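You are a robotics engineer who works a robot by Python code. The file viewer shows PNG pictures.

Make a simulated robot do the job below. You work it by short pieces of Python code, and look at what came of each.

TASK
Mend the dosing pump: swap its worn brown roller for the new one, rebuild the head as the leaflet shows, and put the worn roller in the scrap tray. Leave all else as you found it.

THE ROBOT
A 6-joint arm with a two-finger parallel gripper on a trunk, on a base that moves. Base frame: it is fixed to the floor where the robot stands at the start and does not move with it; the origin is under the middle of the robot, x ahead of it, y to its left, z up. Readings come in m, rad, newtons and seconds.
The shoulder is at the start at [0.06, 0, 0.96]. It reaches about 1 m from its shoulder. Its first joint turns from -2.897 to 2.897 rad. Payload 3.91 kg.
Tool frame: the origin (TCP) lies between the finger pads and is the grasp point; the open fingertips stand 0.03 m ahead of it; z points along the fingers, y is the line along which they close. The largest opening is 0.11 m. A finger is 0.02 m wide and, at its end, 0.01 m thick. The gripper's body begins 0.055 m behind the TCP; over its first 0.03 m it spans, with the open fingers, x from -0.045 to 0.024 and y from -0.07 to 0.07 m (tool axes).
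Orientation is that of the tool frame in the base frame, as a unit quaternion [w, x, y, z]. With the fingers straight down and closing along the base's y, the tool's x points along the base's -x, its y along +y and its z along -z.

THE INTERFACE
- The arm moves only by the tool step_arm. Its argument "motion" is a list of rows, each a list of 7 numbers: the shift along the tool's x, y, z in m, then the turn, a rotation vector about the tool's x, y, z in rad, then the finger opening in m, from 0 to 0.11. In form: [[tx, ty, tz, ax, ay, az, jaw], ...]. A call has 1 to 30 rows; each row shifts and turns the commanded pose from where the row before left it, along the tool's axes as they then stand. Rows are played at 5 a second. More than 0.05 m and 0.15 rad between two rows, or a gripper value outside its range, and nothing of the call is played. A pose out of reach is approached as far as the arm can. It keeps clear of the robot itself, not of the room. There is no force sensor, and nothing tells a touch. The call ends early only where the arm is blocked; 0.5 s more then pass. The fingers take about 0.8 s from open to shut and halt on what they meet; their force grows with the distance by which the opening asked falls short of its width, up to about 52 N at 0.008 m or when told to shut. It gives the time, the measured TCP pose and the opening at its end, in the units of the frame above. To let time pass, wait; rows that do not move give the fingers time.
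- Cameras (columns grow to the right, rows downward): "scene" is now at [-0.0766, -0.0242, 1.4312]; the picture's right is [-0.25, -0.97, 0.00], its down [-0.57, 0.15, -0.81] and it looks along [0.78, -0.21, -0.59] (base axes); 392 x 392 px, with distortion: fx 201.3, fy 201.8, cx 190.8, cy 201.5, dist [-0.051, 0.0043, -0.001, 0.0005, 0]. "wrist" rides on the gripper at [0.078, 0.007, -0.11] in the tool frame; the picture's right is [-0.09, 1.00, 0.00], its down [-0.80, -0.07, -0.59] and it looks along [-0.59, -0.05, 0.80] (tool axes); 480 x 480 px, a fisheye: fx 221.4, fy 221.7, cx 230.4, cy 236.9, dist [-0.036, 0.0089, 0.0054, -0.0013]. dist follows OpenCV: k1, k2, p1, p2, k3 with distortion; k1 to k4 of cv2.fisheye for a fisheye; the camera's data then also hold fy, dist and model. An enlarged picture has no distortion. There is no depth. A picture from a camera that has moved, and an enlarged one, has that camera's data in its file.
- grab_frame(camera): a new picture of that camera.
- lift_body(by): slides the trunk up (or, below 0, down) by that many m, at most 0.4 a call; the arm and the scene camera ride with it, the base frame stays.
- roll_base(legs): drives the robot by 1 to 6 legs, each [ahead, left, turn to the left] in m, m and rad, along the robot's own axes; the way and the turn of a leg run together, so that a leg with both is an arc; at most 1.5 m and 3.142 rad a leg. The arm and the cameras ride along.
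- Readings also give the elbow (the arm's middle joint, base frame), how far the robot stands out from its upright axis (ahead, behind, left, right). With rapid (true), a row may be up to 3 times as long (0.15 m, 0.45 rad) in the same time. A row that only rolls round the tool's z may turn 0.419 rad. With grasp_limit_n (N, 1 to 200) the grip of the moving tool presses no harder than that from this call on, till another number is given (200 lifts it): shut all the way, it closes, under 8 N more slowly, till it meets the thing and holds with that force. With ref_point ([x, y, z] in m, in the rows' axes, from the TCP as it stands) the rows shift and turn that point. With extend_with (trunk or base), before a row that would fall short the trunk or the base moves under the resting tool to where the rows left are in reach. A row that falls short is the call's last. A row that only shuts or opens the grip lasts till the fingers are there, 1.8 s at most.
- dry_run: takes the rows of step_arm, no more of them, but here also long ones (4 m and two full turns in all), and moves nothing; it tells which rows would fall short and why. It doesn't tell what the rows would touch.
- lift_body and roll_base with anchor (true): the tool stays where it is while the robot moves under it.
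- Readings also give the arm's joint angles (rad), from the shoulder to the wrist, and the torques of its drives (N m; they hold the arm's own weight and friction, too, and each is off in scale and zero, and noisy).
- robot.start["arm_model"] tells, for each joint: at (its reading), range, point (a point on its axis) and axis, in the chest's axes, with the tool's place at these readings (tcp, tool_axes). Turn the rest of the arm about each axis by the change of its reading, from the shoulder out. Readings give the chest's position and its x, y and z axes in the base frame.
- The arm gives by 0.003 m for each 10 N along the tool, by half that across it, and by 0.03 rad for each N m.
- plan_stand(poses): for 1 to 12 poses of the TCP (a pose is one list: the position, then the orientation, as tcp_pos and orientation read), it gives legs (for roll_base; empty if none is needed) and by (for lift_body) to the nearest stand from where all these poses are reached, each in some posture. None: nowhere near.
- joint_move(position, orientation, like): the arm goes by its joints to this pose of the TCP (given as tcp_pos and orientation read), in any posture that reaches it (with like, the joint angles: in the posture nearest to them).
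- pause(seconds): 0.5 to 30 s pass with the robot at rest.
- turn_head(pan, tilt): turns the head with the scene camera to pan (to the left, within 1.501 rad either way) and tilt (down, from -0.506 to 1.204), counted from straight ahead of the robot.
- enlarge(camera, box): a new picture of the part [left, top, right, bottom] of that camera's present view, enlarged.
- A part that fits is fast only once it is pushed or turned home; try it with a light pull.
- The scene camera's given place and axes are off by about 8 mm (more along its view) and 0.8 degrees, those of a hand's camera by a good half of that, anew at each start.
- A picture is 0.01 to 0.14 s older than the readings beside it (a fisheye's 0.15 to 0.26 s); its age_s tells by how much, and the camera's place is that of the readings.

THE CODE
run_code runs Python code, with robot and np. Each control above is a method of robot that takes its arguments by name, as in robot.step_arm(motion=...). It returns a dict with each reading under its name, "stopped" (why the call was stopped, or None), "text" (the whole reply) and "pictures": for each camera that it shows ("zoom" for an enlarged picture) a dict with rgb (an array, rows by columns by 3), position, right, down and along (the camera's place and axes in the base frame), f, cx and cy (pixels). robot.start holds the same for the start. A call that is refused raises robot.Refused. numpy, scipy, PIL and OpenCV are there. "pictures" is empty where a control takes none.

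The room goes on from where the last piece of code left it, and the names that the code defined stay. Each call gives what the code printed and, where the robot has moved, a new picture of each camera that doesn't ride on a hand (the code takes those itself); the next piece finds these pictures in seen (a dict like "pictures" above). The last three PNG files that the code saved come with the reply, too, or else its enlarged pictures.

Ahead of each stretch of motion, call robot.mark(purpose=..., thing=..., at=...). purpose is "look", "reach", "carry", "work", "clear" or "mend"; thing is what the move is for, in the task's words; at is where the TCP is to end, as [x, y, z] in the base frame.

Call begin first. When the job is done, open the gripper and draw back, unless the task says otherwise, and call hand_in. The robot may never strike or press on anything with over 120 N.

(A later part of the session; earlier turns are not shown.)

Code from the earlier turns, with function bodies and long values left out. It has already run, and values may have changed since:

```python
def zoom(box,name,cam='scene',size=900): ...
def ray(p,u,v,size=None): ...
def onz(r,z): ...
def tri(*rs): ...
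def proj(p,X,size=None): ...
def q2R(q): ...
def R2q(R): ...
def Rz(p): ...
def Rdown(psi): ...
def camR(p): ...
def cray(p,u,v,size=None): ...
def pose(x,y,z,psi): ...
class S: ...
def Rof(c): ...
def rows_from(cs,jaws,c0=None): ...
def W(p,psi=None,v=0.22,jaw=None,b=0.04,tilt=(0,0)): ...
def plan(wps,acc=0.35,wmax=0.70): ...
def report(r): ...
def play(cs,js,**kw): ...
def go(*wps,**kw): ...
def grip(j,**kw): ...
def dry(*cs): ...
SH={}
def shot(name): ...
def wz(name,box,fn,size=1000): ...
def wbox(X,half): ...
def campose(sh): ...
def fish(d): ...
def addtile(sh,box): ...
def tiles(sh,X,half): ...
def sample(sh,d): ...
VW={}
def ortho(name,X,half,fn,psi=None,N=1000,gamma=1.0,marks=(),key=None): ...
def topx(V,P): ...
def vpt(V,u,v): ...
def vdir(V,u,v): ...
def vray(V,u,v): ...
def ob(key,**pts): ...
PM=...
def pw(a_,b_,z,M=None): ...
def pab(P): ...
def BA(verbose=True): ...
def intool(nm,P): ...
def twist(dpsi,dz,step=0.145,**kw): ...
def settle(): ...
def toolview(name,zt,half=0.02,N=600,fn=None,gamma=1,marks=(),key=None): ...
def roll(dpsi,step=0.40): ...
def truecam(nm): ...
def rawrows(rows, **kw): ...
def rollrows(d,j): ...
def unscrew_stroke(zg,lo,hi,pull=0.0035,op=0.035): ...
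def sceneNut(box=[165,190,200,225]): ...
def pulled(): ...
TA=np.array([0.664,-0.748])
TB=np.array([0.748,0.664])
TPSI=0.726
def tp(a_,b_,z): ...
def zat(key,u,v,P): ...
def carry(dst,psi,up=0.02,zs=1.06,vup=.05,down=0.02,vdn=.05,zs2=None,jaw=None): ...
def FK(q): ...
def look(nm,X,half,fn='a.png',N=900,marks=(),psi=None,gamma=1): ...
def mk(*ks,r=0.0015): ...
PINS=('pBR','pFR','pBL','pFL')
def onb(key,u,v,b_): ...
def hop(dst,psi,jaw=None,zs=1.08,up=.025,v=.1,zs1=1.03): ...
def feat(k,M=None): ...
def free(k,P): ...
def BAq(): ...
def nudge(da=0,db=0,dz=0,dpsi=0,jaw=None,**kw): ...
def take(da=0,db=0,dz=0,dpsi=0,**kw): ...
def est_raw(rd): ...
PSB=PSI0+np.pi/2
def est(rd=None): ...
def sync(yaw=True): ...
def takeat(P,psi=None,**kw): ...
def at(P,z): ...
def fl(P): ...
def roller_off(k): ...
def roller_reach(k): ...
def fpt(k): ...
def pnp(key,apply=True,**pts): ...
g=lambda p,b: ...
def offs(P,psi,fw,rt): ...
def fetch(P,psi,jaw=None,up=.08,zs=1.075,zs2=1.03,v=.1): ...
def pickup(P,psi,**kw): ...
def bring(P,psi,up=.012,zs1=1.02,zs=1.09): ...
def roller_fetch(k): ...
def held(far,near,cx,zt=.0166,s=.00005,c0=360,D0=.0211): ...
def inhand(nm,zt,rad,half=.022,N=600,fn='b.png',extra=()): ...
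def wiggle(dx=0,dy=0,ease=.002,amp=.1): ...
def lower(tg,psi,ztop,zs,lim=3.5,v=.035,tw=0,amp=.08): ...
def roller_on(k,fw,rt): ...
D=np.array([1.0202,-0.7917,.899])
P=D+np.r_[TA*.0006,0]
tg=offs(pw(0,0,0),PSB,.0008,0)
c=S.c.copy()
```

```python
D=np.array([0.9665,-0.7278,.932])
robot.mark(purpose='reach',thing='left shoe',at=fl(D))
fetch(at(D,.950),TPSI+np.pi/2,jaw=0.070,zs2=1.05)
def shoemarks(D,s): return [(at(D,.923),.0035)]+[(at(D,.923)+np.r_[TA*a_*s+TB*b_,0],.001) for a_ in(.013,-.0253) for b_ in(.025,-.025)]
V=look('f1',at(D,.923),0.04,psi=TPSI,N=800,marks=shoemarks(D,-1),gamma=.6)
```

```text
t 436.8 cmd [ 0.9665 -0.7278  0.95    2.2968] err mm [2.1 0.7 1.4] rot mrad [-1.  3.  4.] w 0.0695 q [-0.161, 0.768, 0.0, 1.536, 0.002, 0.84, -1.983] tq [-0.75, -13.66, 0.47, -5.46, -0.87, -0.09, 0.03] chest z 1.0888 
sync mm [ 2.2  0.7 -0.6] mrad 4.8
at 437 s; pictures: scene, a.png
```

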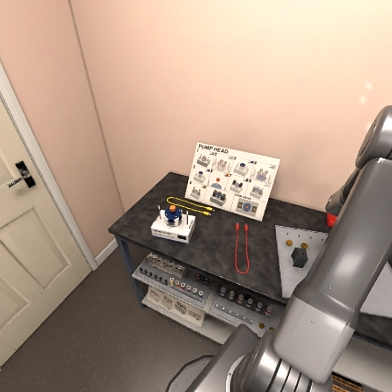

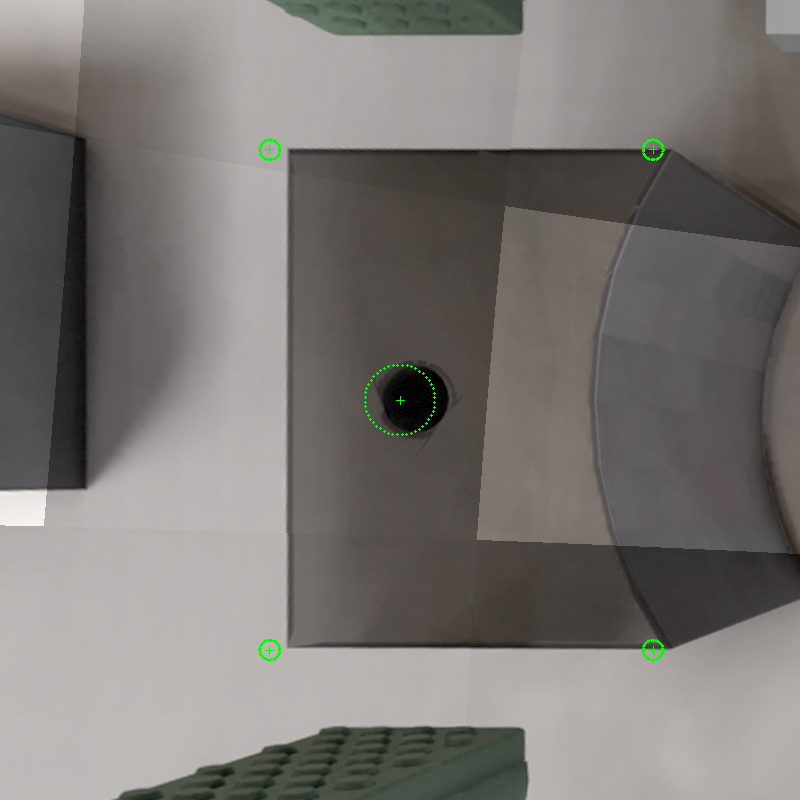

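```python
P=vpt(VW['f1'],417,399)
e=pickup(at(P,.932),TPSI+np.pi/2,grasp_limit_n=25)
robot.mark(purpose='carry',thing='left shoe',at=fl(at(feat('studL'),.987)))
bring(at(feat('studL'),1.078),PSB,up=.02,zs1=1.10,zs=1.125)
V=look('f2',pw(0,0,.985),0.08,N=900,marks=mk('studR','cap',*PINS))
def shoehand(nm,s):
    c=SH[nm]['c'];tiles(SH[nm],c[:3]-[0,0,.009],.04);Rr=Rof(c);X=c[:3]-[0,0,.009]
    return ortho(nm,X,.04,'b.png',psi=c[3]-np.pi/2,N=800,gamma=.6,key=nm+'t',marks=[(X,.0035)]+[(X+Rr@np.array([a_*s,b_,0]),.001) for a_ in(.013,-.0253) for b_ in(.025,-.025)])
_=shoehand('f2',-1)
```

```text
t 438.3 cmd [ 0.9677 -0.729   0.932   2.2968] err mm [-1.7 -0.8  1.4] rot mrad [2. 4. 4.] w 0.0695 q [-0.155, 0.798, 0.0, 1.546, 0.003, 0.799, -1.988] tq [-0.61, -14.07, 0.26, -5.66, -0.74, -0.11, -0.03] chest z 1.0888 
sync mm [-0.5 -0.9 -0.2] mrad 4.8
t 439.8 cmd [ 0.9677 -0.729   0.932   2.2968] err mm [-0.5  0.7  0.4] rot mrad [-2.  5. -6.] w 0.0501 q [-0.159, 0.799, 0.0, 1.543, 0.0, 0.803, -1.972] tq [-1.72, -13.28, 0.54, -5.6, -0.38, -0.14, -0.02] chest z 1.0888 
grip est [ 0.2  0.6 -0.6]
t 445.9 cmd [ 0.5658 -0.1695  1.078   2.2596] err mm [-0.9  2.5  2. ] rot mrad [ 4. -2. -2.] w 0.0501 q [-1.37, 0.904, 0.0, 0.831, 0.0, 1.4, -0.724] tq [-0.56, -18.49, 0.58, -9.17, -1.11, 0.08, 0.01] chest z 1.0907 
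sync mm [0.3 1.8 1.4] mrad -1.9
at 446 s; pictures: scene, a.png, b.png
```

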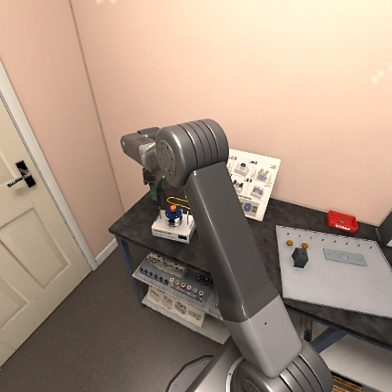

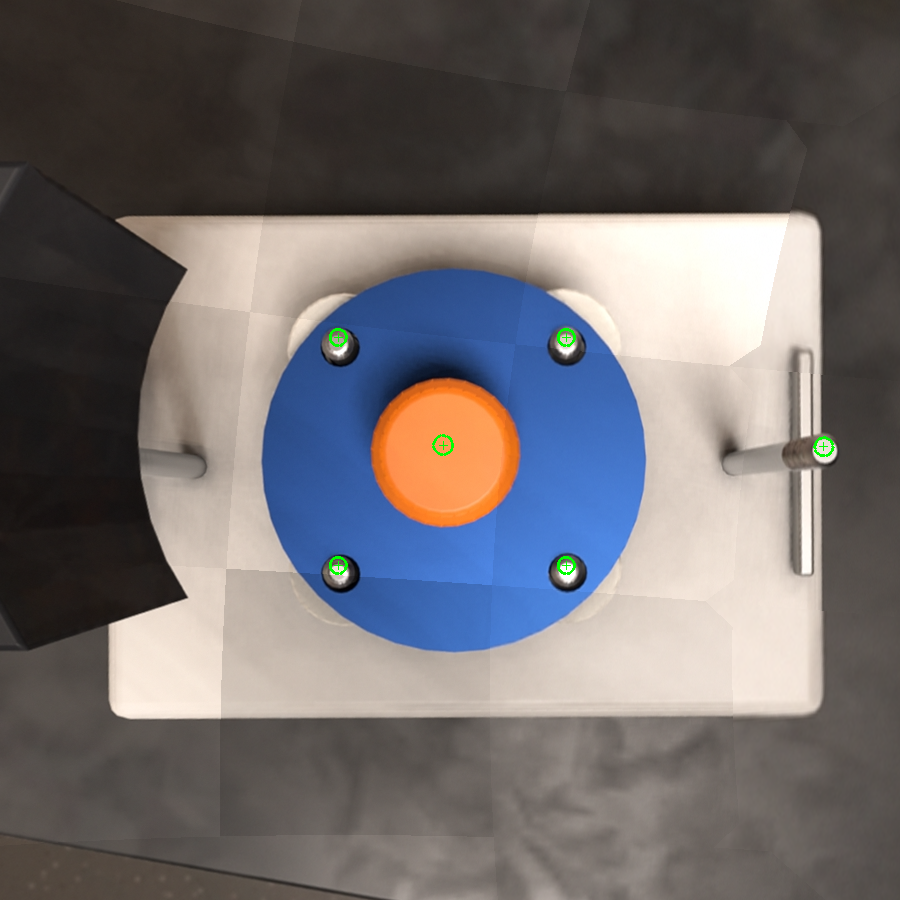

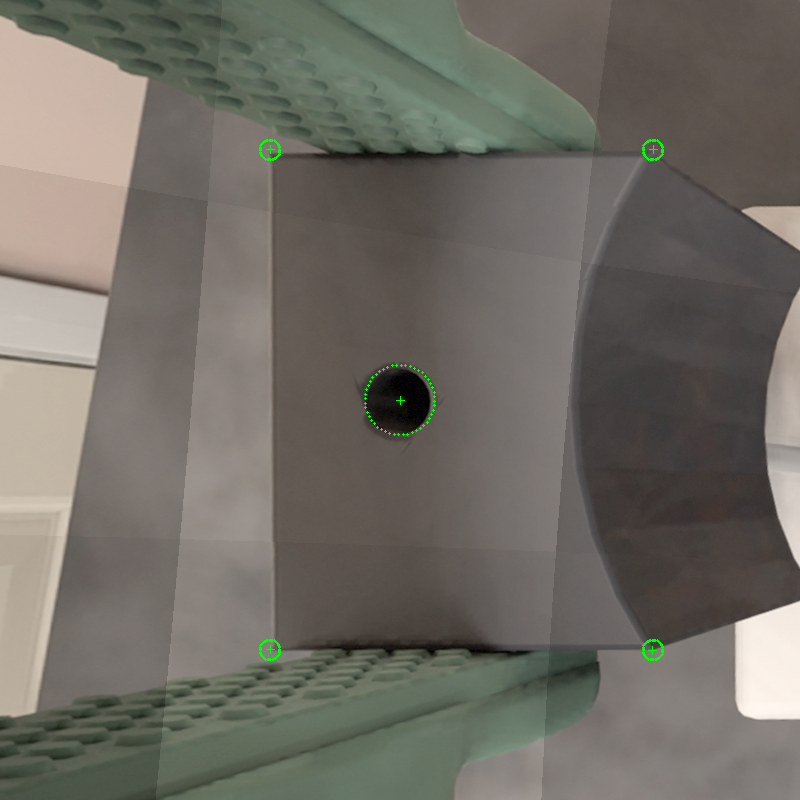

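```python
x=pnp('f2',studR=(824,449),cap=(445,451),pBL=(339,342),pBR=(566,341),pFL=(339,570),pFR=(567,569))
tg=pw(-PM['rn']+.0002,0,0)
ok=lower(tg,PSB,1.069,[1.056,.9845])
if ok:
    settle();V=look('f3',pw(-.04,0,.978),0.05,N=600,marks=mk('studL','cap',*PINS)+[(pw(-.0374,s*.025,.978),.001) for s in(1,-1)])
zq=zoom([148,192,191,235],'c.png',size=700)
```

```text
pnp [ 0.5  0.5  0.3  1.6 -1.2 -2.6] res mm [0.19 0.3  0.04 0.12 0.08 0.04]
t 447.6 cmd [ 0.5659 -0.1697  1.056   2.2596] err mm [-0.9  0.4  2.1] rot mrad [1. 2. 6.] w 0.0501 q [-1.372, 0.92, 0.0, 0.867, 0.0, 1.351, -0.733] tq [-0.33, -18.88, 0.54, -8.82, -1.06, -0.04, 0.06] chest z 1.0907 
   push -0.1 dz 1.7
t 449.4 cmd [ 0.5659 -0.1697  0.9845  2.2596] err mm [-0.9  1.3  3.7] rot mrad [4. 0. 7.] w 0.0501 q [-1.37, 0.991, 0.0, 0.934, 0.002, 1.211, -0.735] tq [-0.57, -15.02, 0.3, -5.68, -0.45, -0.07, -0.01] chest z 1.0908 
   push 6.9 dz 3.9
at 450 s; pictures: scene, a.png, c.png
```

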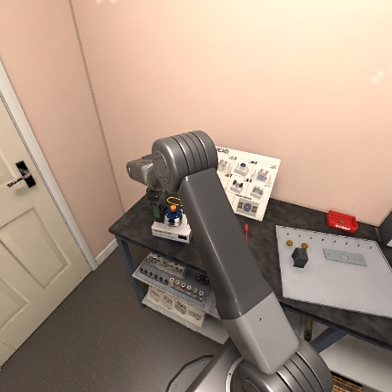

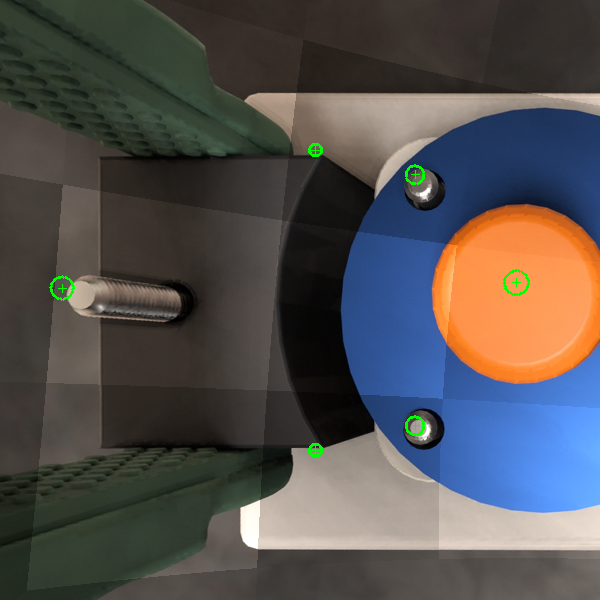

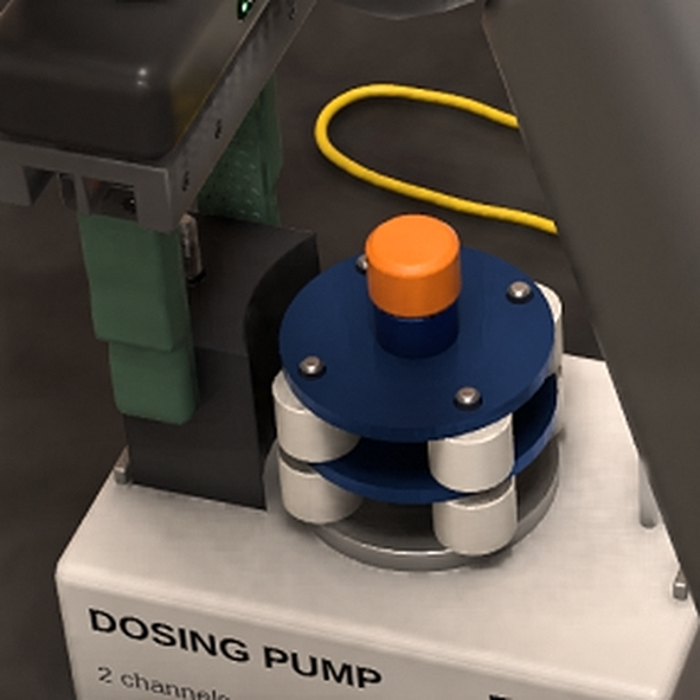

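```python
c=S.c.copy();c[2]+=.002
play([c,c],[0.0,0.070])
D=np.array([0.9153,-0.6482,.932])
robot.mark(purpose='reach',thing='right shoe',at=fl(D))
fetch(at(D,.950),TPSI+np.pi/2,zs=1.085,zs2=1.06)
V=look('g1',at(D,.923),0.04,psi=TPSI,N=600,marks=shoemarks(D,1),gamma=.6)
```

```text
t 450.8 cmd [ 0.5659 -0.1697  0.9865  2.2596] err mm [-0.4  0.1  0.6] rot mrad [2. 4. 4.] w 0.07 q [-1.368, 0.993, 0.0, 0.935, 0.003, 1.21, -0.737] tq [-0.66, -18.64, 0.26, -7.91, -1.05, -0.02, 0.0] chest z 1.0906 
t 456.1 cmd [ 0.9153 -0.6482  0.95    2.2968] err mm [ 0.4 -1.   1.4] rot mrad [ 0.  0. -5.] w 0.07 q [-0.353, 0.721, 0.0, 1.63, -0.002, 0.789, -1.778] tq [0.03, -12.96, 0.41, -5.41, -0.75, -0.12, -0.04] chest z 1.0898 
sync mm [ 1.6 -2.   0.2] mrad -4.2
at 457 s; pictures: scene, a.png
```

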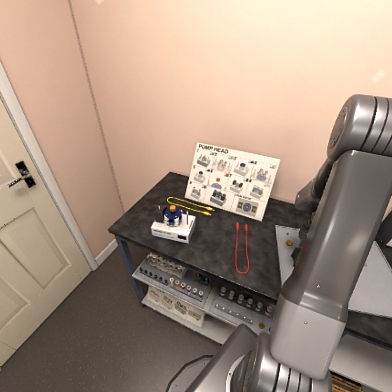

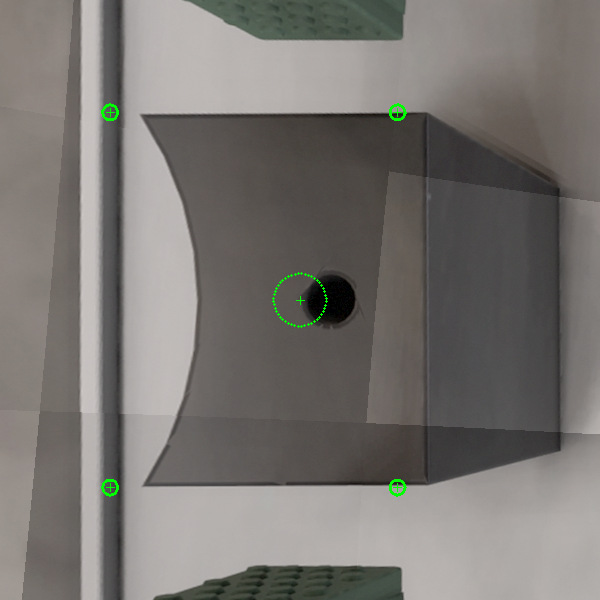

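```python
P=vpt(VW['g1'],327,299)
e=pickup(at(P,.932),TPSI+np.pi/2+.002,grasp_limit_n=25)
robot.mark(purpose='carry',thing='right shoe',at=fl(at(feat('studR'),.987)))
bring(at(feat('studR'),1.078),PSB,up=.02,zs1=1.08,zs=1.125)
V=look('g2',pw(.03,0,.96),0.08,N=900,marks=mk('studR','cap',*PINS)+[(fpt('sfootR'),.003)])
_=shoehand('g2',1)
zq=zoom([156,186,201,231],'c.png',size=700)
```

```text
t 458.0 cmd [ 0.9178 -0.6508  0.932   2.2988] err mm [-1.3  2.5  1.6] rot mrad [0. 0. 2.] w 0.07 q [-0.353, 0.757, 0.0, 1.632, -0.002, 0.752, -1.787] tq [-0.54, -12.94, 0.58, -5.06, -0.62, 0.04, -0.01] chest z 1.0898 
sync mm [-0.5  1.7  1. ] mrad 2.8
t 459.5 cmd [ 0.9178 -0.6508  0.932   2.2988] err mm [-1.7  1.2  0.1] rot mrad [ 2. -1.  4.] w 0.05 q [-0.349, 0.759, 0.0, 1.632, 0.003, 0.75, -1.794] tq [0.06, -12.88, 0.61, -5.07, -0.63, -0.23, -0.03] chest z 1.0898 
grip est [-0.7  0.4 -0.3]
t 464.4 cmd [ 0.6453 -0.2662  1.078   2.2596] err mm [-0.8  1.9  0.8] rot mrad [-1.  3.  2.] w 0.05 q [-1.225, 0.731, 0.0, 1.152, 0.003, 1.257, -0.88] tq [0.21, -15.75, 0.5, -8.9, -1.06, -0.09, -0.02] chest z 1.0895 
sync mm [ 0.7  1.  -0.5] mrad 2.6
at 465 s; pictures: scene, a.png, b.png, c.png
```

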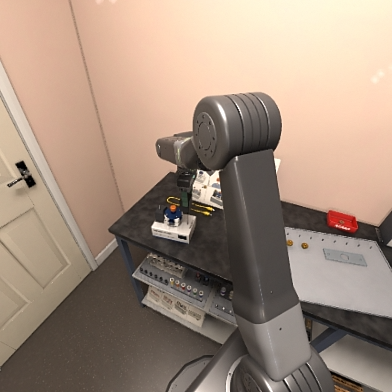

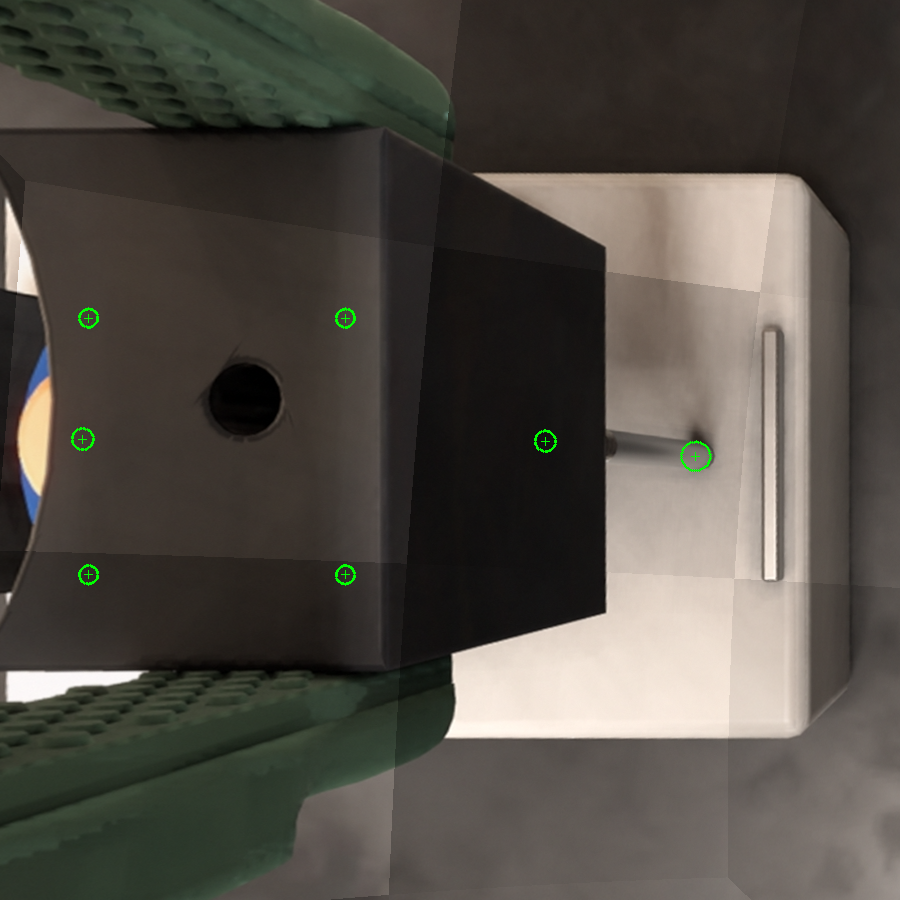

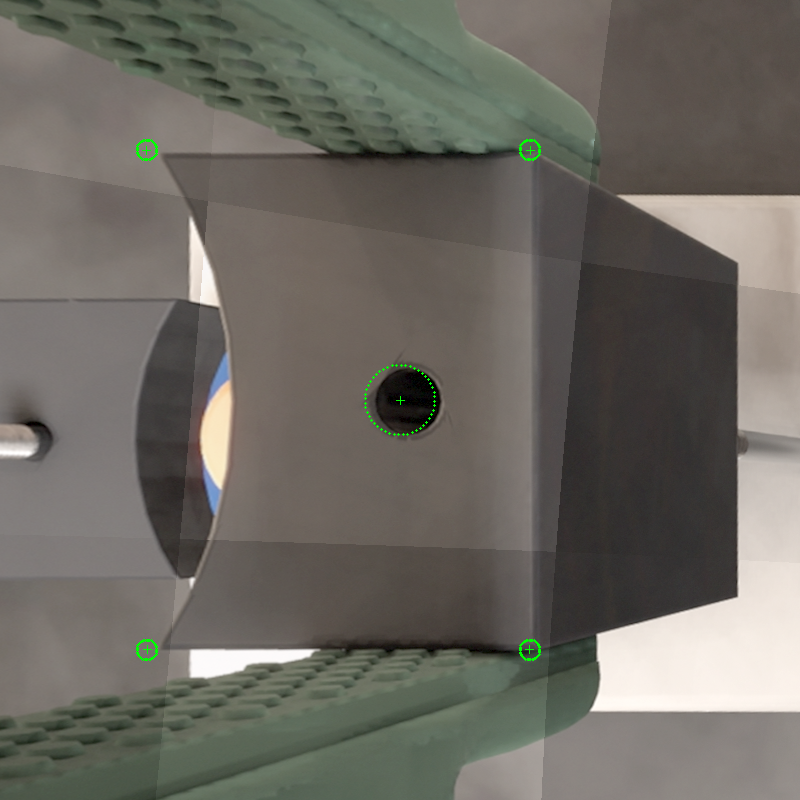

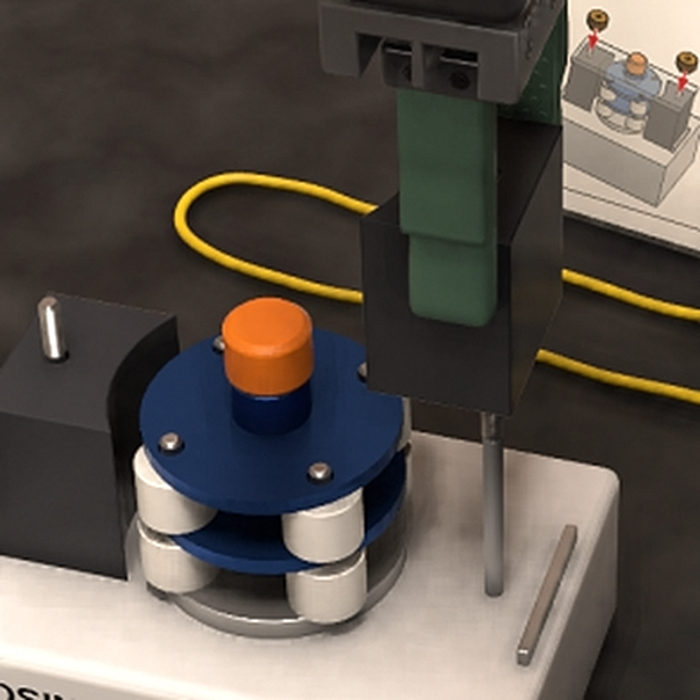

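```python
S.c[:3]+=pw(-.0009,-.0001,0)-pw(0,0,0)
tg=pw(PM['rn']-.0006,0,0)
ok=lower(tg,PSB,1.069,[1.056,.9855])
if ok:
    settle();V=look('g3',pw(.045,0,.978),0.05,N=600,marks=mk('studR',*PINS))
zq=zoom([156,192,199,235],'c.png',size=700)
```

```text
t 466.0 cmd [ 0.645  -0.2657  1.056   2.2596] err mm [-0.5 -0.5  0.4] rot mrad [7. 1. 4.] w 0.05 q [-1.225, 0.745, 0.0, 1.194, 0.003, 1.194, -0.88] tq [-0.03, -15.71, 0.31, -7.52, -0.7, 0.96, -0.05] chest z 1.0895 
   push 1.4 dz -0.0
t 467.9 cmd [ 0.645  -0.2657  0.9855  2.2596] err mm [-1.1 -2.3  3.3] rot mrad [5. 2. 4.] w 0.05 q [-1.225, 0.834, 0.0, 1.251, 0.003, 1.049, -0.881] tq [-2.11, -13.13, 0.45, -3.64, 0.31, 1.24, -0.01] chest z 1.0896 
   push 7.9 dz 2.6
at 468 s; pictures: scene, a.png, c.png
```

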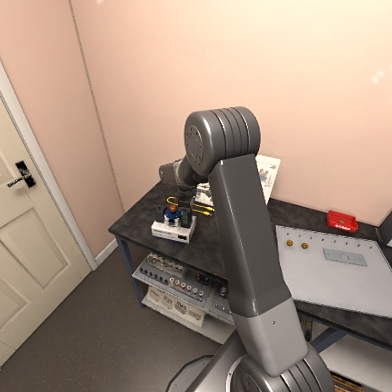

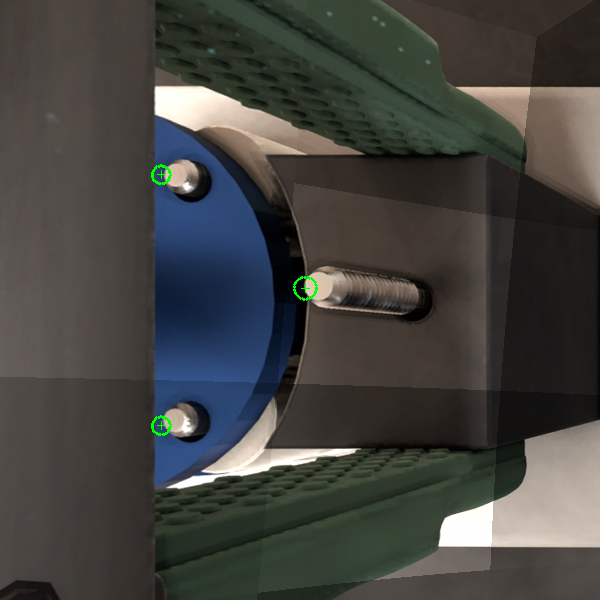

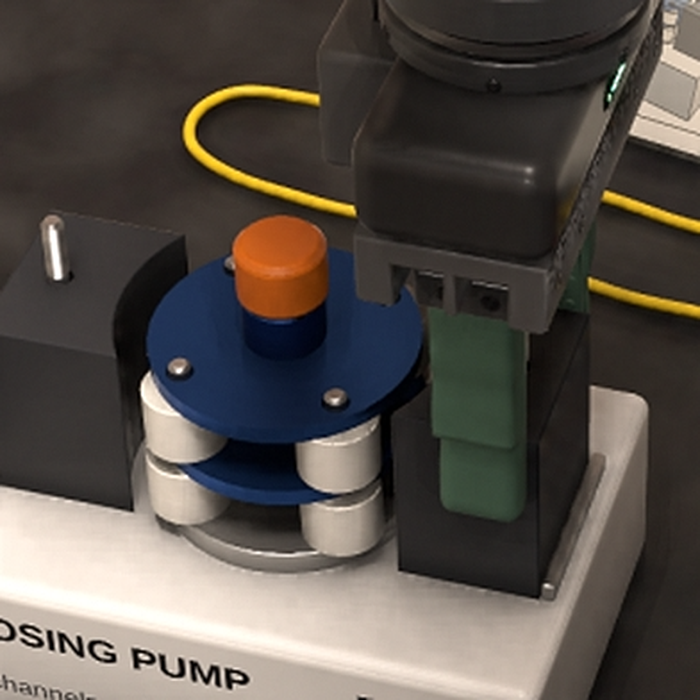

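```python
c=S.c.copy();c[2]+=.0015
play([c,c],[0.0,0.070])
D=np.array([1.0903,-0.7485,.897])
robot.mark(purpose='reach',thing='clear cover',at=fl(D))
fetch(at(D,.915),TPSI+np.pi/2,zs=1.075,zs2=1.02)
V=look('h1',at(D,.8735),0.085,psi=TPSI,N=1000,marks=[(at(D,.8735)+np.r_[TA*a_+TB*b_,0],.001) for a_ in(.0775,-.0775) for b_ in(.0268,-.0268)]+[(at(D,.8735)+np.r_[TA*a_,0],.004) for a_ in(.0626,-.0626)])
```

```text
t 469.1 cmd [ 0.645  -0.2657  0.987   2.2596] err mm [-2.3 -3.8  1.3] rot mrad [ 5.  2. -2.] w 0.07 q [-1.227, 0.833, 0.0, 1.257, 0.003, 1.047, -0.871] tq [-0.58, -15.77, 0.37, -7.37, -0.89, -0.05, -0.02] chest z 1.0894 
t 474.6 cmd [ 1.0903 -0.7485  0.915   2.2968] err mm [-2.4 -4.   2.4] rot mrad [ 4. -2. -3.] w 0.07 q [-0.059, 1.009, 0.0, 1.136, 0.0, 0.993, -2.073] tq [0.22, -17.34, 0.4, -7.24, -0.8, -0.1, -0.06] chest z 1.0907 
sync mm [ 0.3 -3.7  1.7] mrad -2.3
at 475 s; pictures: scene, a.png
```

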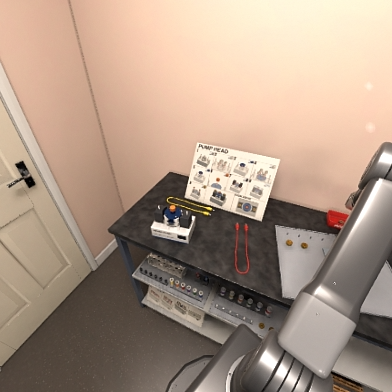

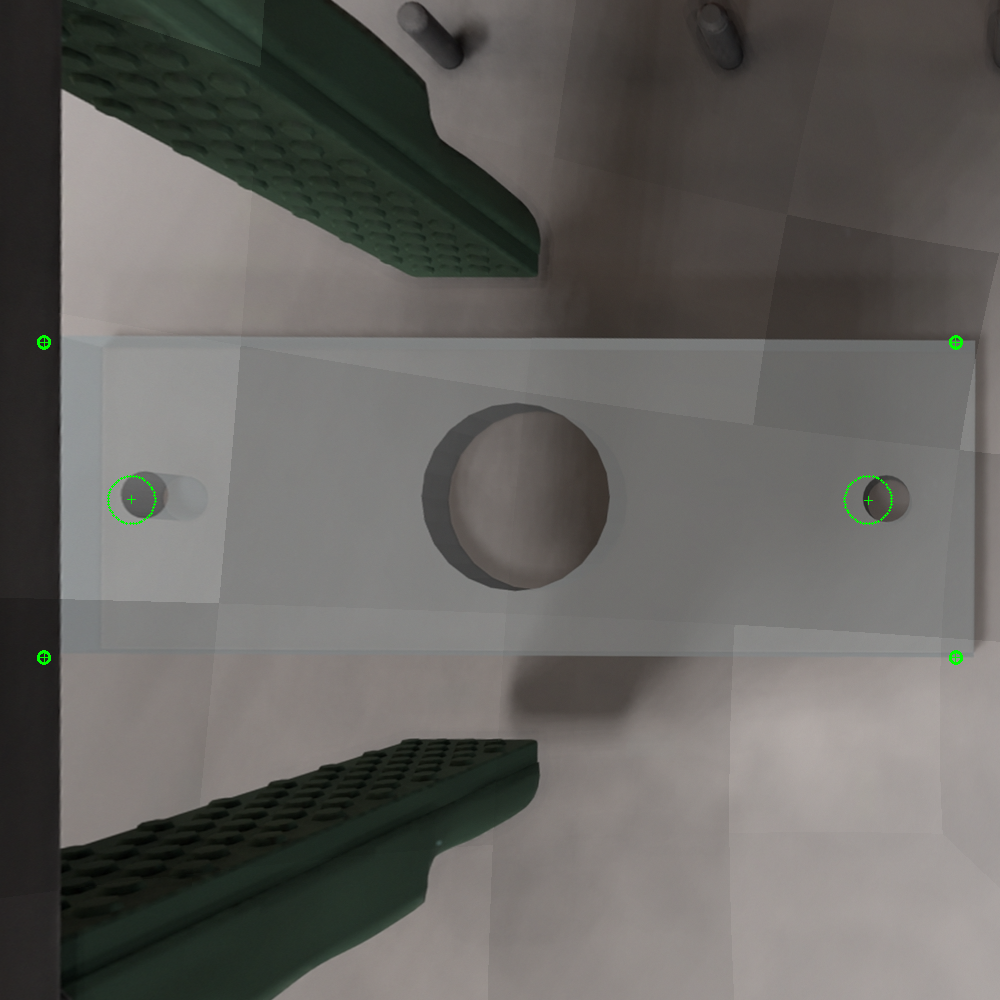

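```python
P=vpt(VW['h1'],517,497)
e=pickup(at(P,.8972),TPSI+np.pi/2-.004,grasp_limit_n=25)
robot.mark(purpose='carry',thing='clear cover',at=fl(pw(0,0,1.01)))
bring(pw(0,0,1.047),PSB,zs1=1.05,zs=1.10)
zt=.0235
V=look('h2',pw(0,0,S.c[2]-zt),0.085,N=1200,marks=mk('studR','studL','cap',*PINS)+[(S.c[:3]+Rof(S.c)@np.array([a_,0,zt]),.004,(255,255,0)) for a_ in(.0626,-.0626)])
print([topx(V,S.c[:3]+Rof(S.c)@np.array([a_,0,zt])) for a_ in(.0626,-.0626)])
zq=zoom([148,186,199,237],'c.png',size=700)
```

```text
t 476.8 cmd [ 1.0926 -0.7503  0.8972  2.2928] err mm [-2.6  1.6 -0.2] rot mrad [ 4. -2.  1.] w 0.07 q [-0.065, 1.044, 0.0, 1.134, 0.0, 0.962, -2.07] tq [-0.36, -18.22, 0.2, -6.65, -0.87, -0.04, -0.02] chest z 1.0907 
sync mm [-1.8  1.6 -0.6] mrad 1.7
t 478.5 cmd [ 1.0926 -0.7503  0.8972  2.2928] err mm [-1.6  0.1 -1. ] rot mrad [-0.  4. -1.] w 0.0534 q [-0.059, 1.049, 0.0, 1.124, 0.0, 0.972, -2.073] tq [-1.08, -18.58, 0.44, -6.72, -0.76, -0.13, 0.02] chest z 1.0907 
grip est [-0.3 -0.7 -1.2]
t 484.7 cmd [ 0.6056 -0.2178  1.047   2.2596] err mm [-1.1  0.9  0.3] rot mrad [ 2. -1.  7.] w 0.0534 q [-1.304, 0.84, 0.0, 1.052, 0.0, 1.248, -0.801] tq [-0.52, -17.44, 0.31, -8.51, -0.9, -0.11, -0.05] chest z 1.0896 
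sync mm [-0.3  0.8 -0.5] mrad 7.1
[array([1035.8876,  595.9642]), array([152.1309, 599.7222])]
at 485 s; pictures: scene, a.png, c.png
```

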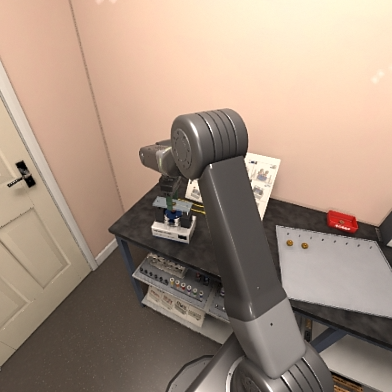

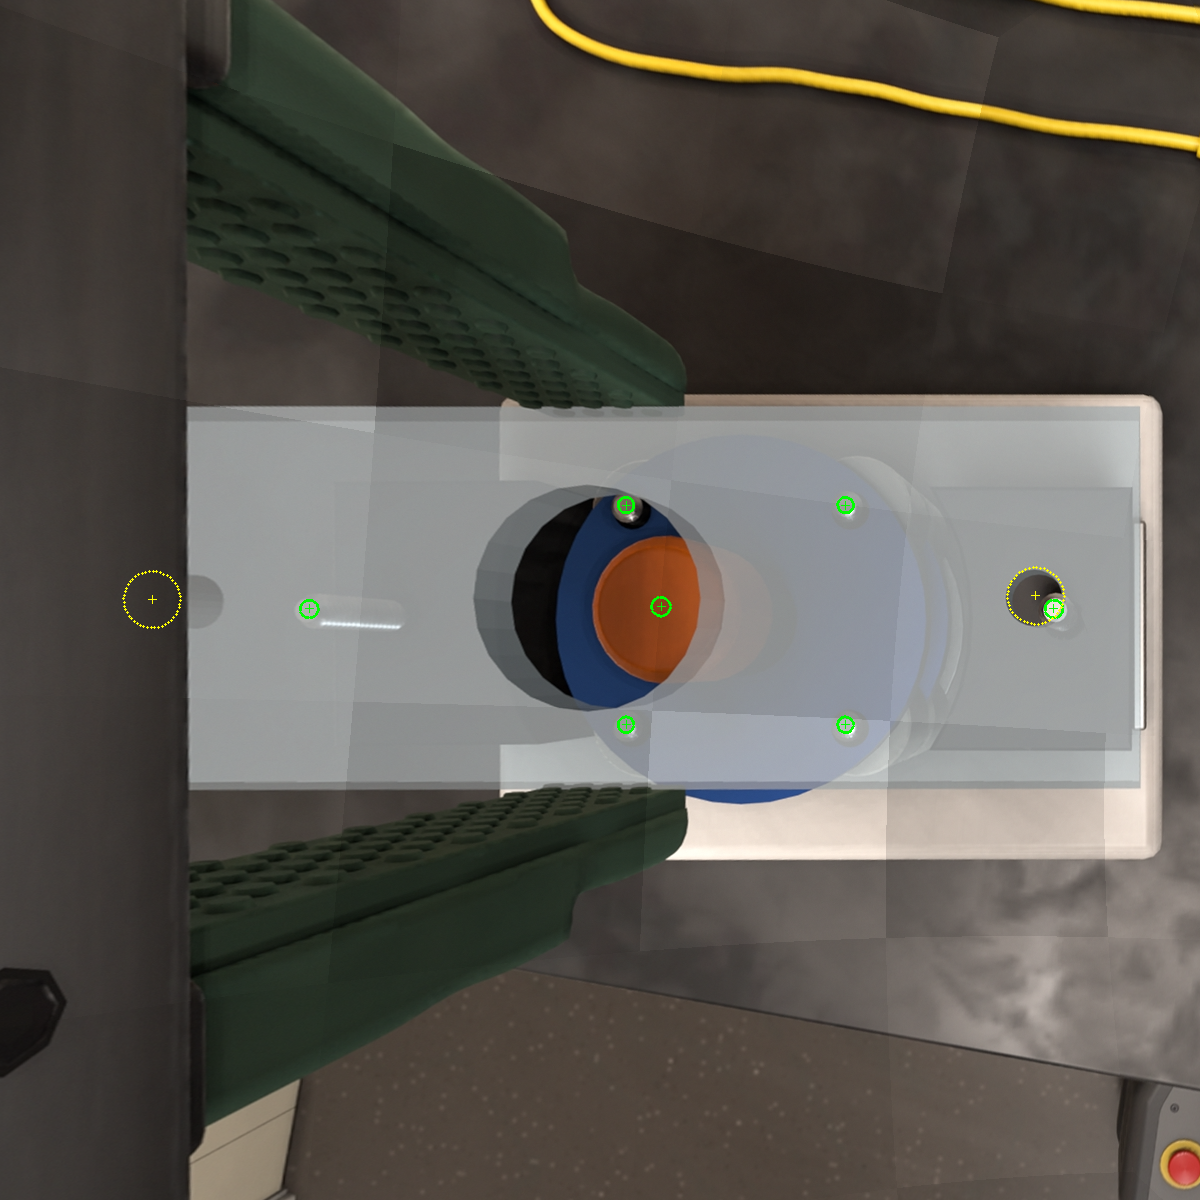

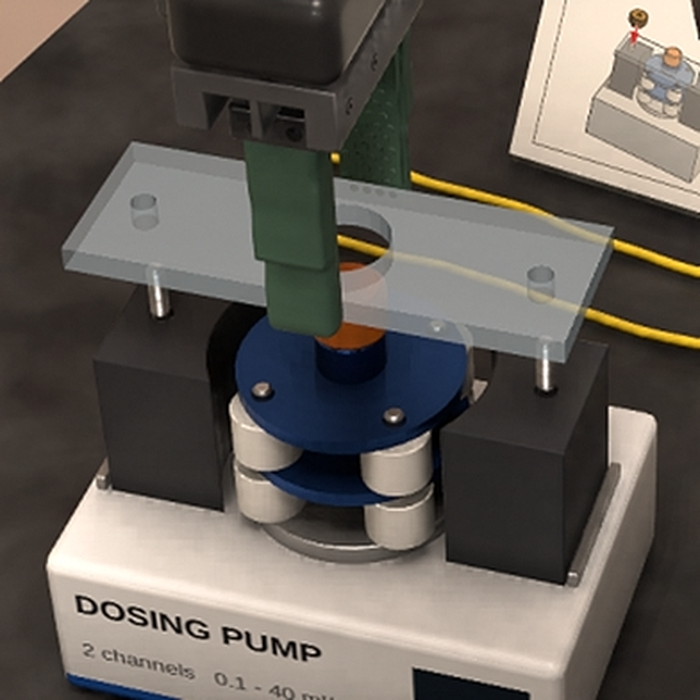

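```python
psi_c=S.c[3]
x=pnp('h2',studR=(1054,609),studL=(309,610),pBL=(626,506),pFL=(626,725),pFR=(847,725),pBR=(847,505))
tg=pw(.0001,0,0)
ok=lower(tg,S.c[3]-.001-x[5],1.036,[1.021,1.0075])
settle();V=look('h3',pw(.02,0,.9865),0.06,N=600,marks=mk('studR','cap','cBR','cFR'))
zq=zoom([148,186,199,237],'c.png',size=700)
```

```text
pnp [-0.1  0.1 -0.2  1.  -0.3  0.4] res mm [0.15 0.15 0.15 0.07 0.18 0.17]
t 486.4 cmd [ 0.6056 -0.2179  1.021   2.2628] err mm [-0.3 -0.6  0.9] rot mrad [ 2. -1.  3.] w 0.0534 q [-1.302, 0.866, 0.0, 1.082, 0.0, 1.192, -0.801] tq [-0.26, -17.33, 0.67, -7.92, -0.98, -0.1, -0.04] chest z 1.0896 
   push 0.2 dz -0.1
t 487.3 cmd [ 0.6056 -0.2179  1.0075  2.2628] err mm [-0.7 -0.8  2. ] rot mrad [-1.  3.  3.] w 0.0534 q [-1.302, 0.88, 0.0, 1.094, 0.002, 1.168, -0.803] tq [-0.46, -13.77, 0.38, -5.57, -0.47, 0.21, -0.04] chest z 1.0898 
   push 6.2 dz 1.0
at 488 s; pictures: scene, a.png, c.png
```

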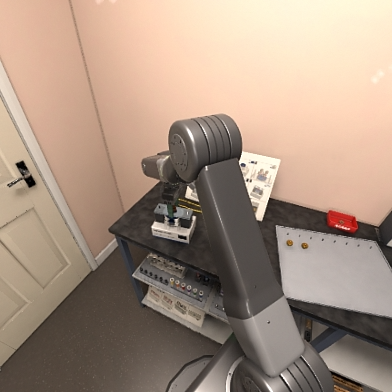

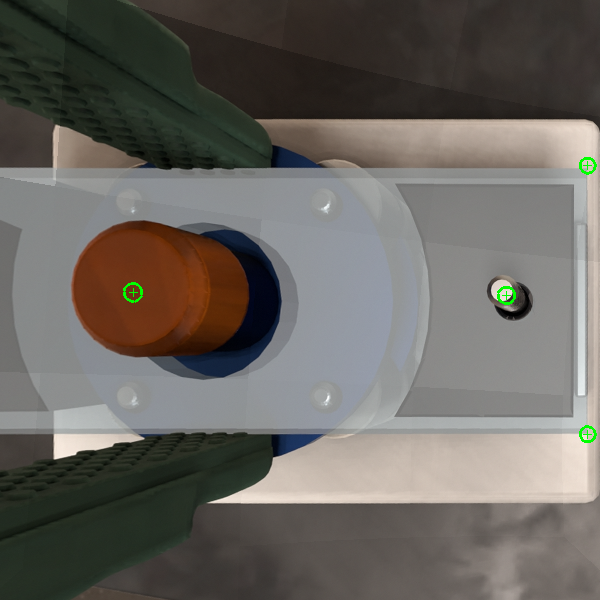

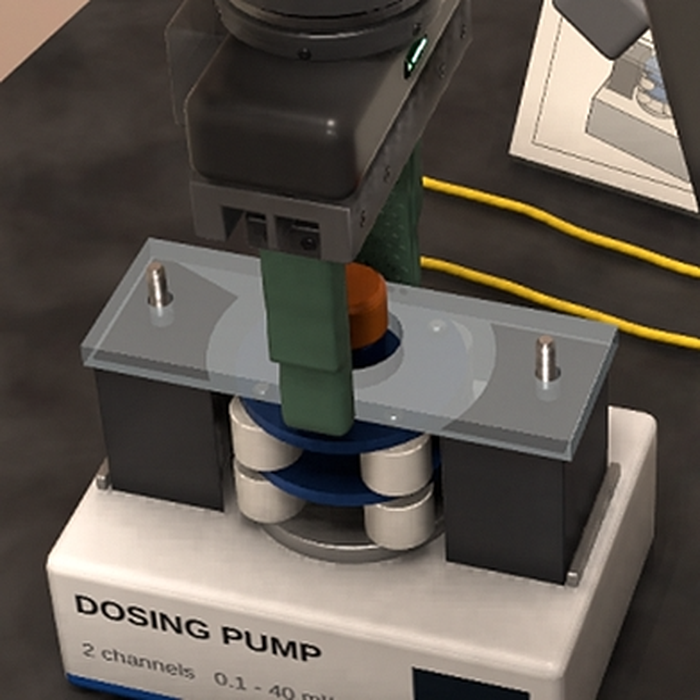

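```python
c=S.c.copy();c[2]+=.001
play([c,c],[0.0,0.068])
D=np.array([1.0025,-0.6197,.899])
robot.mark(purpose='reach',thing='left thumb nut',at=fl(D))
fetch(at(D,.917),3.30,jaw=0.040,zs=1.08,zs2=1.04)
V=look('i1',at(D,.8825),0.025,psi=3.30,N=500,marks=[(at(D,.8825),.012)])
```

```text
t 488.7 cmd [ 0.6056 -0.2179  1.0085  2.2628] err mm [-0.3 -1.6 -1.6] rot mrad [-1.  3. -8.] w 0.0681 q [-1.302, 0.881, 0.0, 1.096, 0.002, 1.166, -0.794] tq [-0.8, -17.16, 0.58, -7.71, -1.04, -0.03, -0.01] chest z 1.0895 
t 493.7 cmd [ 1.0025 -0.6197  0.917   3.3   ] err mm [-2.2 -3.3  0.5] rot mrad [-2. -0. -4.] w 0.0402 q [-0.319, 0.918, 0.0, 1.344, -0.003, 0.881, -2.815] tq [-0.19, -16.22, 0.76, -6.52, -0.78, -0.11, -0.01] chest z 1.0895 
sync mm [-1.6 -3.6 -0.6] mrad -3.7
at 494 s; pictures: scene, a.png
```

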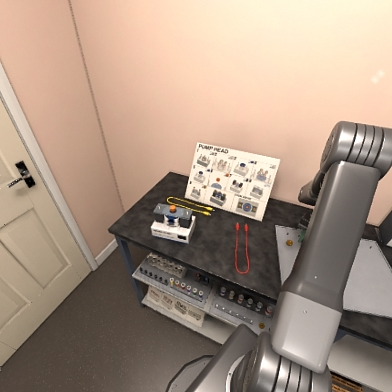

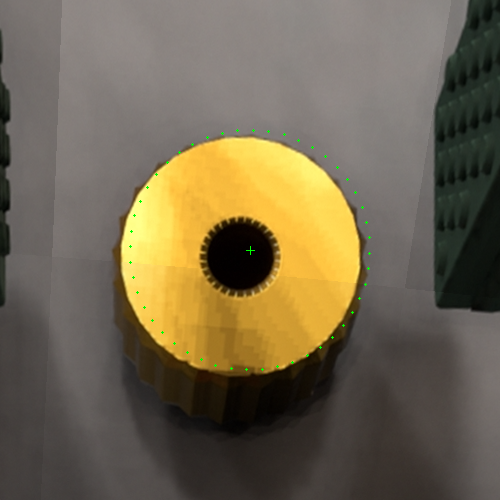

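```python
P=vpt(VW['i1'],240,256)
e=pickup(at(P,.899),3.30,grasp_limit_n=35)
robot.mark(purpose='carry',thing='left thumb nut',at=fl(at(feat('studL'),1.023)))
bring(at(feat('studL'),1.044),4.42,zs1=1.06,zs=1.10)
V=look('i2',pw(-.02,0,.9865),0.075,N=900,marks=mk('studR','studL','cap','cBL','cFL',*PINS))
inhand('i2',0,0)
```

```text
t 495.8 cmd [ 1.0033 -0.6206  0.899   3.3   ] err mm [-1.5  2.5  1.1] rot mrad [-2. -0. -4.] w 0.0402 q [-0.325, 0.953, 0.0, 1.333, -0.003, 0.857, -2.81] tq [-0.81, -16.77, 0.7, -5.76, -0.76, -0.07, 0.01] chest z 1.0895 
sync mm [-0.6  2.2  0.2] mrad -3.7
t 497.5 cmd [ 1.0033 -0.6206  0.899   3.3   ] err mm [ 0.  -0.5  1.6] rot mrad [0. 0. 2.] w 0.0245 q [-0.318, 0.953, 0.0, 1.333, 0.0, 0.853, -2.826] tq [0.49, -15.22, 0.32, -5.74, -0.71, -0.05, -0.06] chest z 1.0895 
grip est [ 0.9 -0.8  0.4]
t 503.1 cmd [ 0.5658 -0.1695  1.044   4.42  ] err mm [-1.  -2.5 -0.8] rot mrad [-2.  3. -4.] w 0.0245 q [-1.368, 0.925, 0.0, 0.894, 0.003, 1.321, -2.887] tq [-0.38, -18.25, 0.39, -8.85, -0.94, -0.08, -0.04] chest z 1.0896 
sync mm [ 0.4 -2.9 -1.2] mrad -3.7
at 504 s; pictures: scene, a.png, b.png
```

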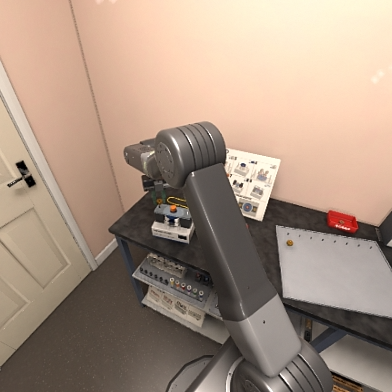

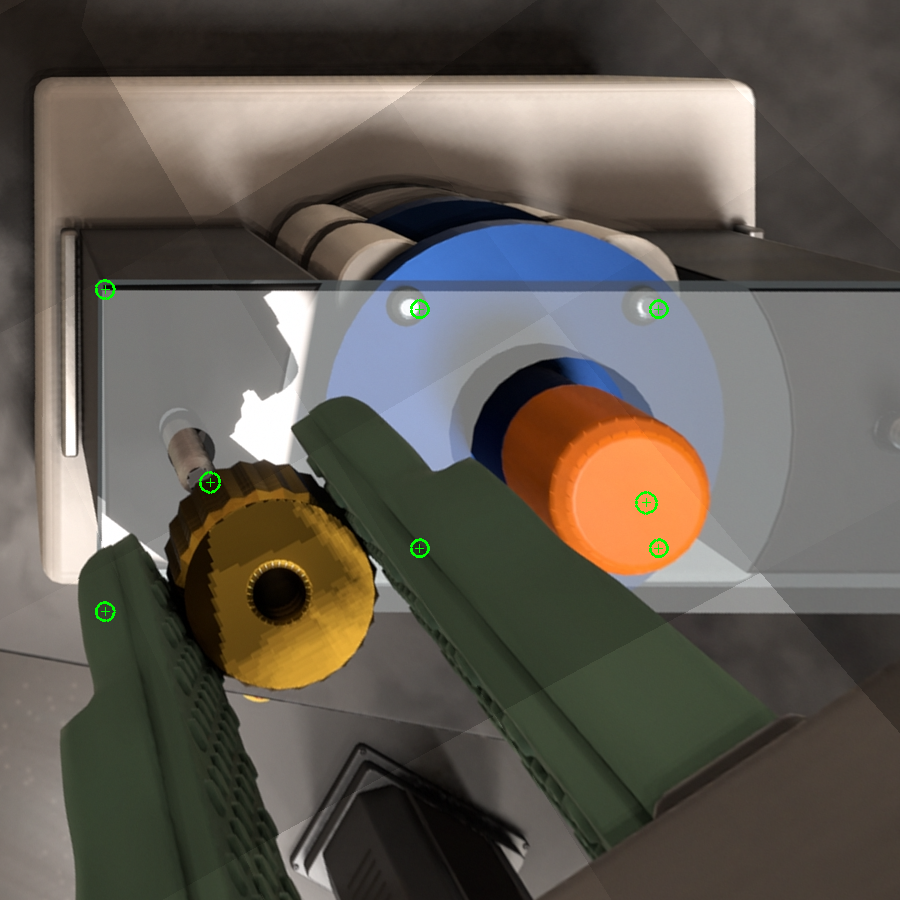

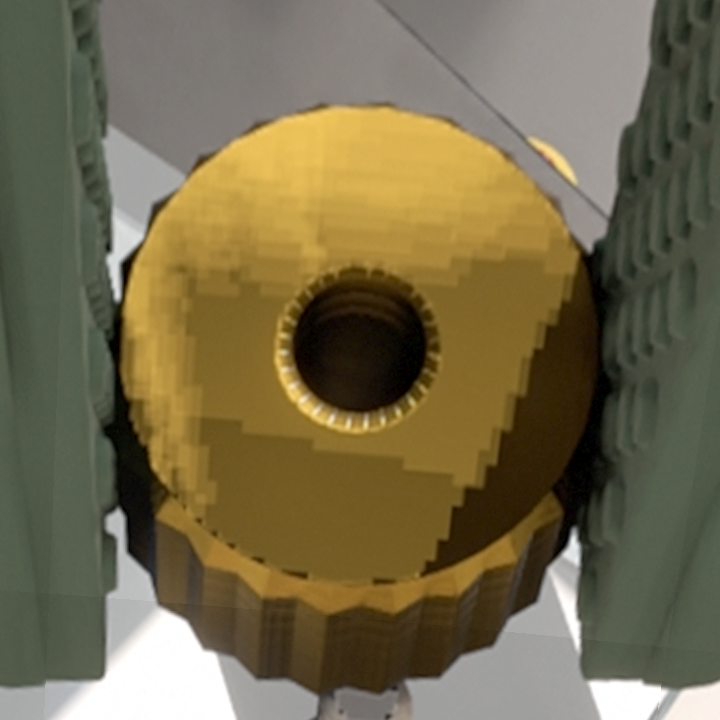

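```python
x=pnp('i2',cap=(636,502),pBL=(408,308),pBR=(648,307))
sL=feat('studL')
tg=offs(sL,4.42,.0012,0)
ok=lower(tg,4.42,1.037,[1.028,1.0225],tw=-.12,v=.03)
settle()
zq=zoom([148,192,183,227],'c.png',size=700)
```

```text
pnp [ 1.1 -1.6 -0.5 -2.6  0.7 -2.5] res mm [0.21 0.16 0.07]
t 505.4 cmd [ 0.5661 -0.1684  1.028   4.3   ] err mm [-2.7  2.8  4.3] rot mrad [ 1. -4.  9.] w 0.0245 q [-1.375, 0.951, 0.0, 0.881, -0.003, 1.307, -2.773] tq [-0.47, -15.14, 0.31, -6.25, -0.7, 0.02, -0.01] chest z 1.0897 
   push 5.6 dz 3.9
CATCH
at 506 s; pictures: scene, c.png
```

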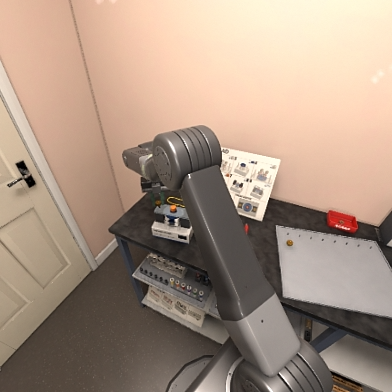

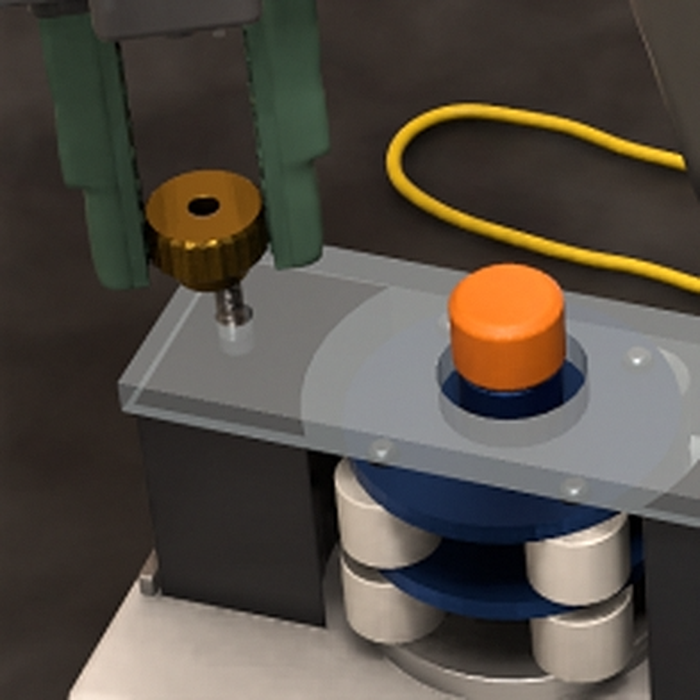

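```python
cmd=S.c.copy();sync()
V=look('i3',pw(-.02,0,.9865),0.075,N=900,marks=mk('studR','studL','cap','cBL','cFL',*PINS)+[(at(sL,.9865),.003)])
```

```text
sync mm [-2.2  2.5  4. ] mrad 8.7
at 506 s; pictures: a.png
```

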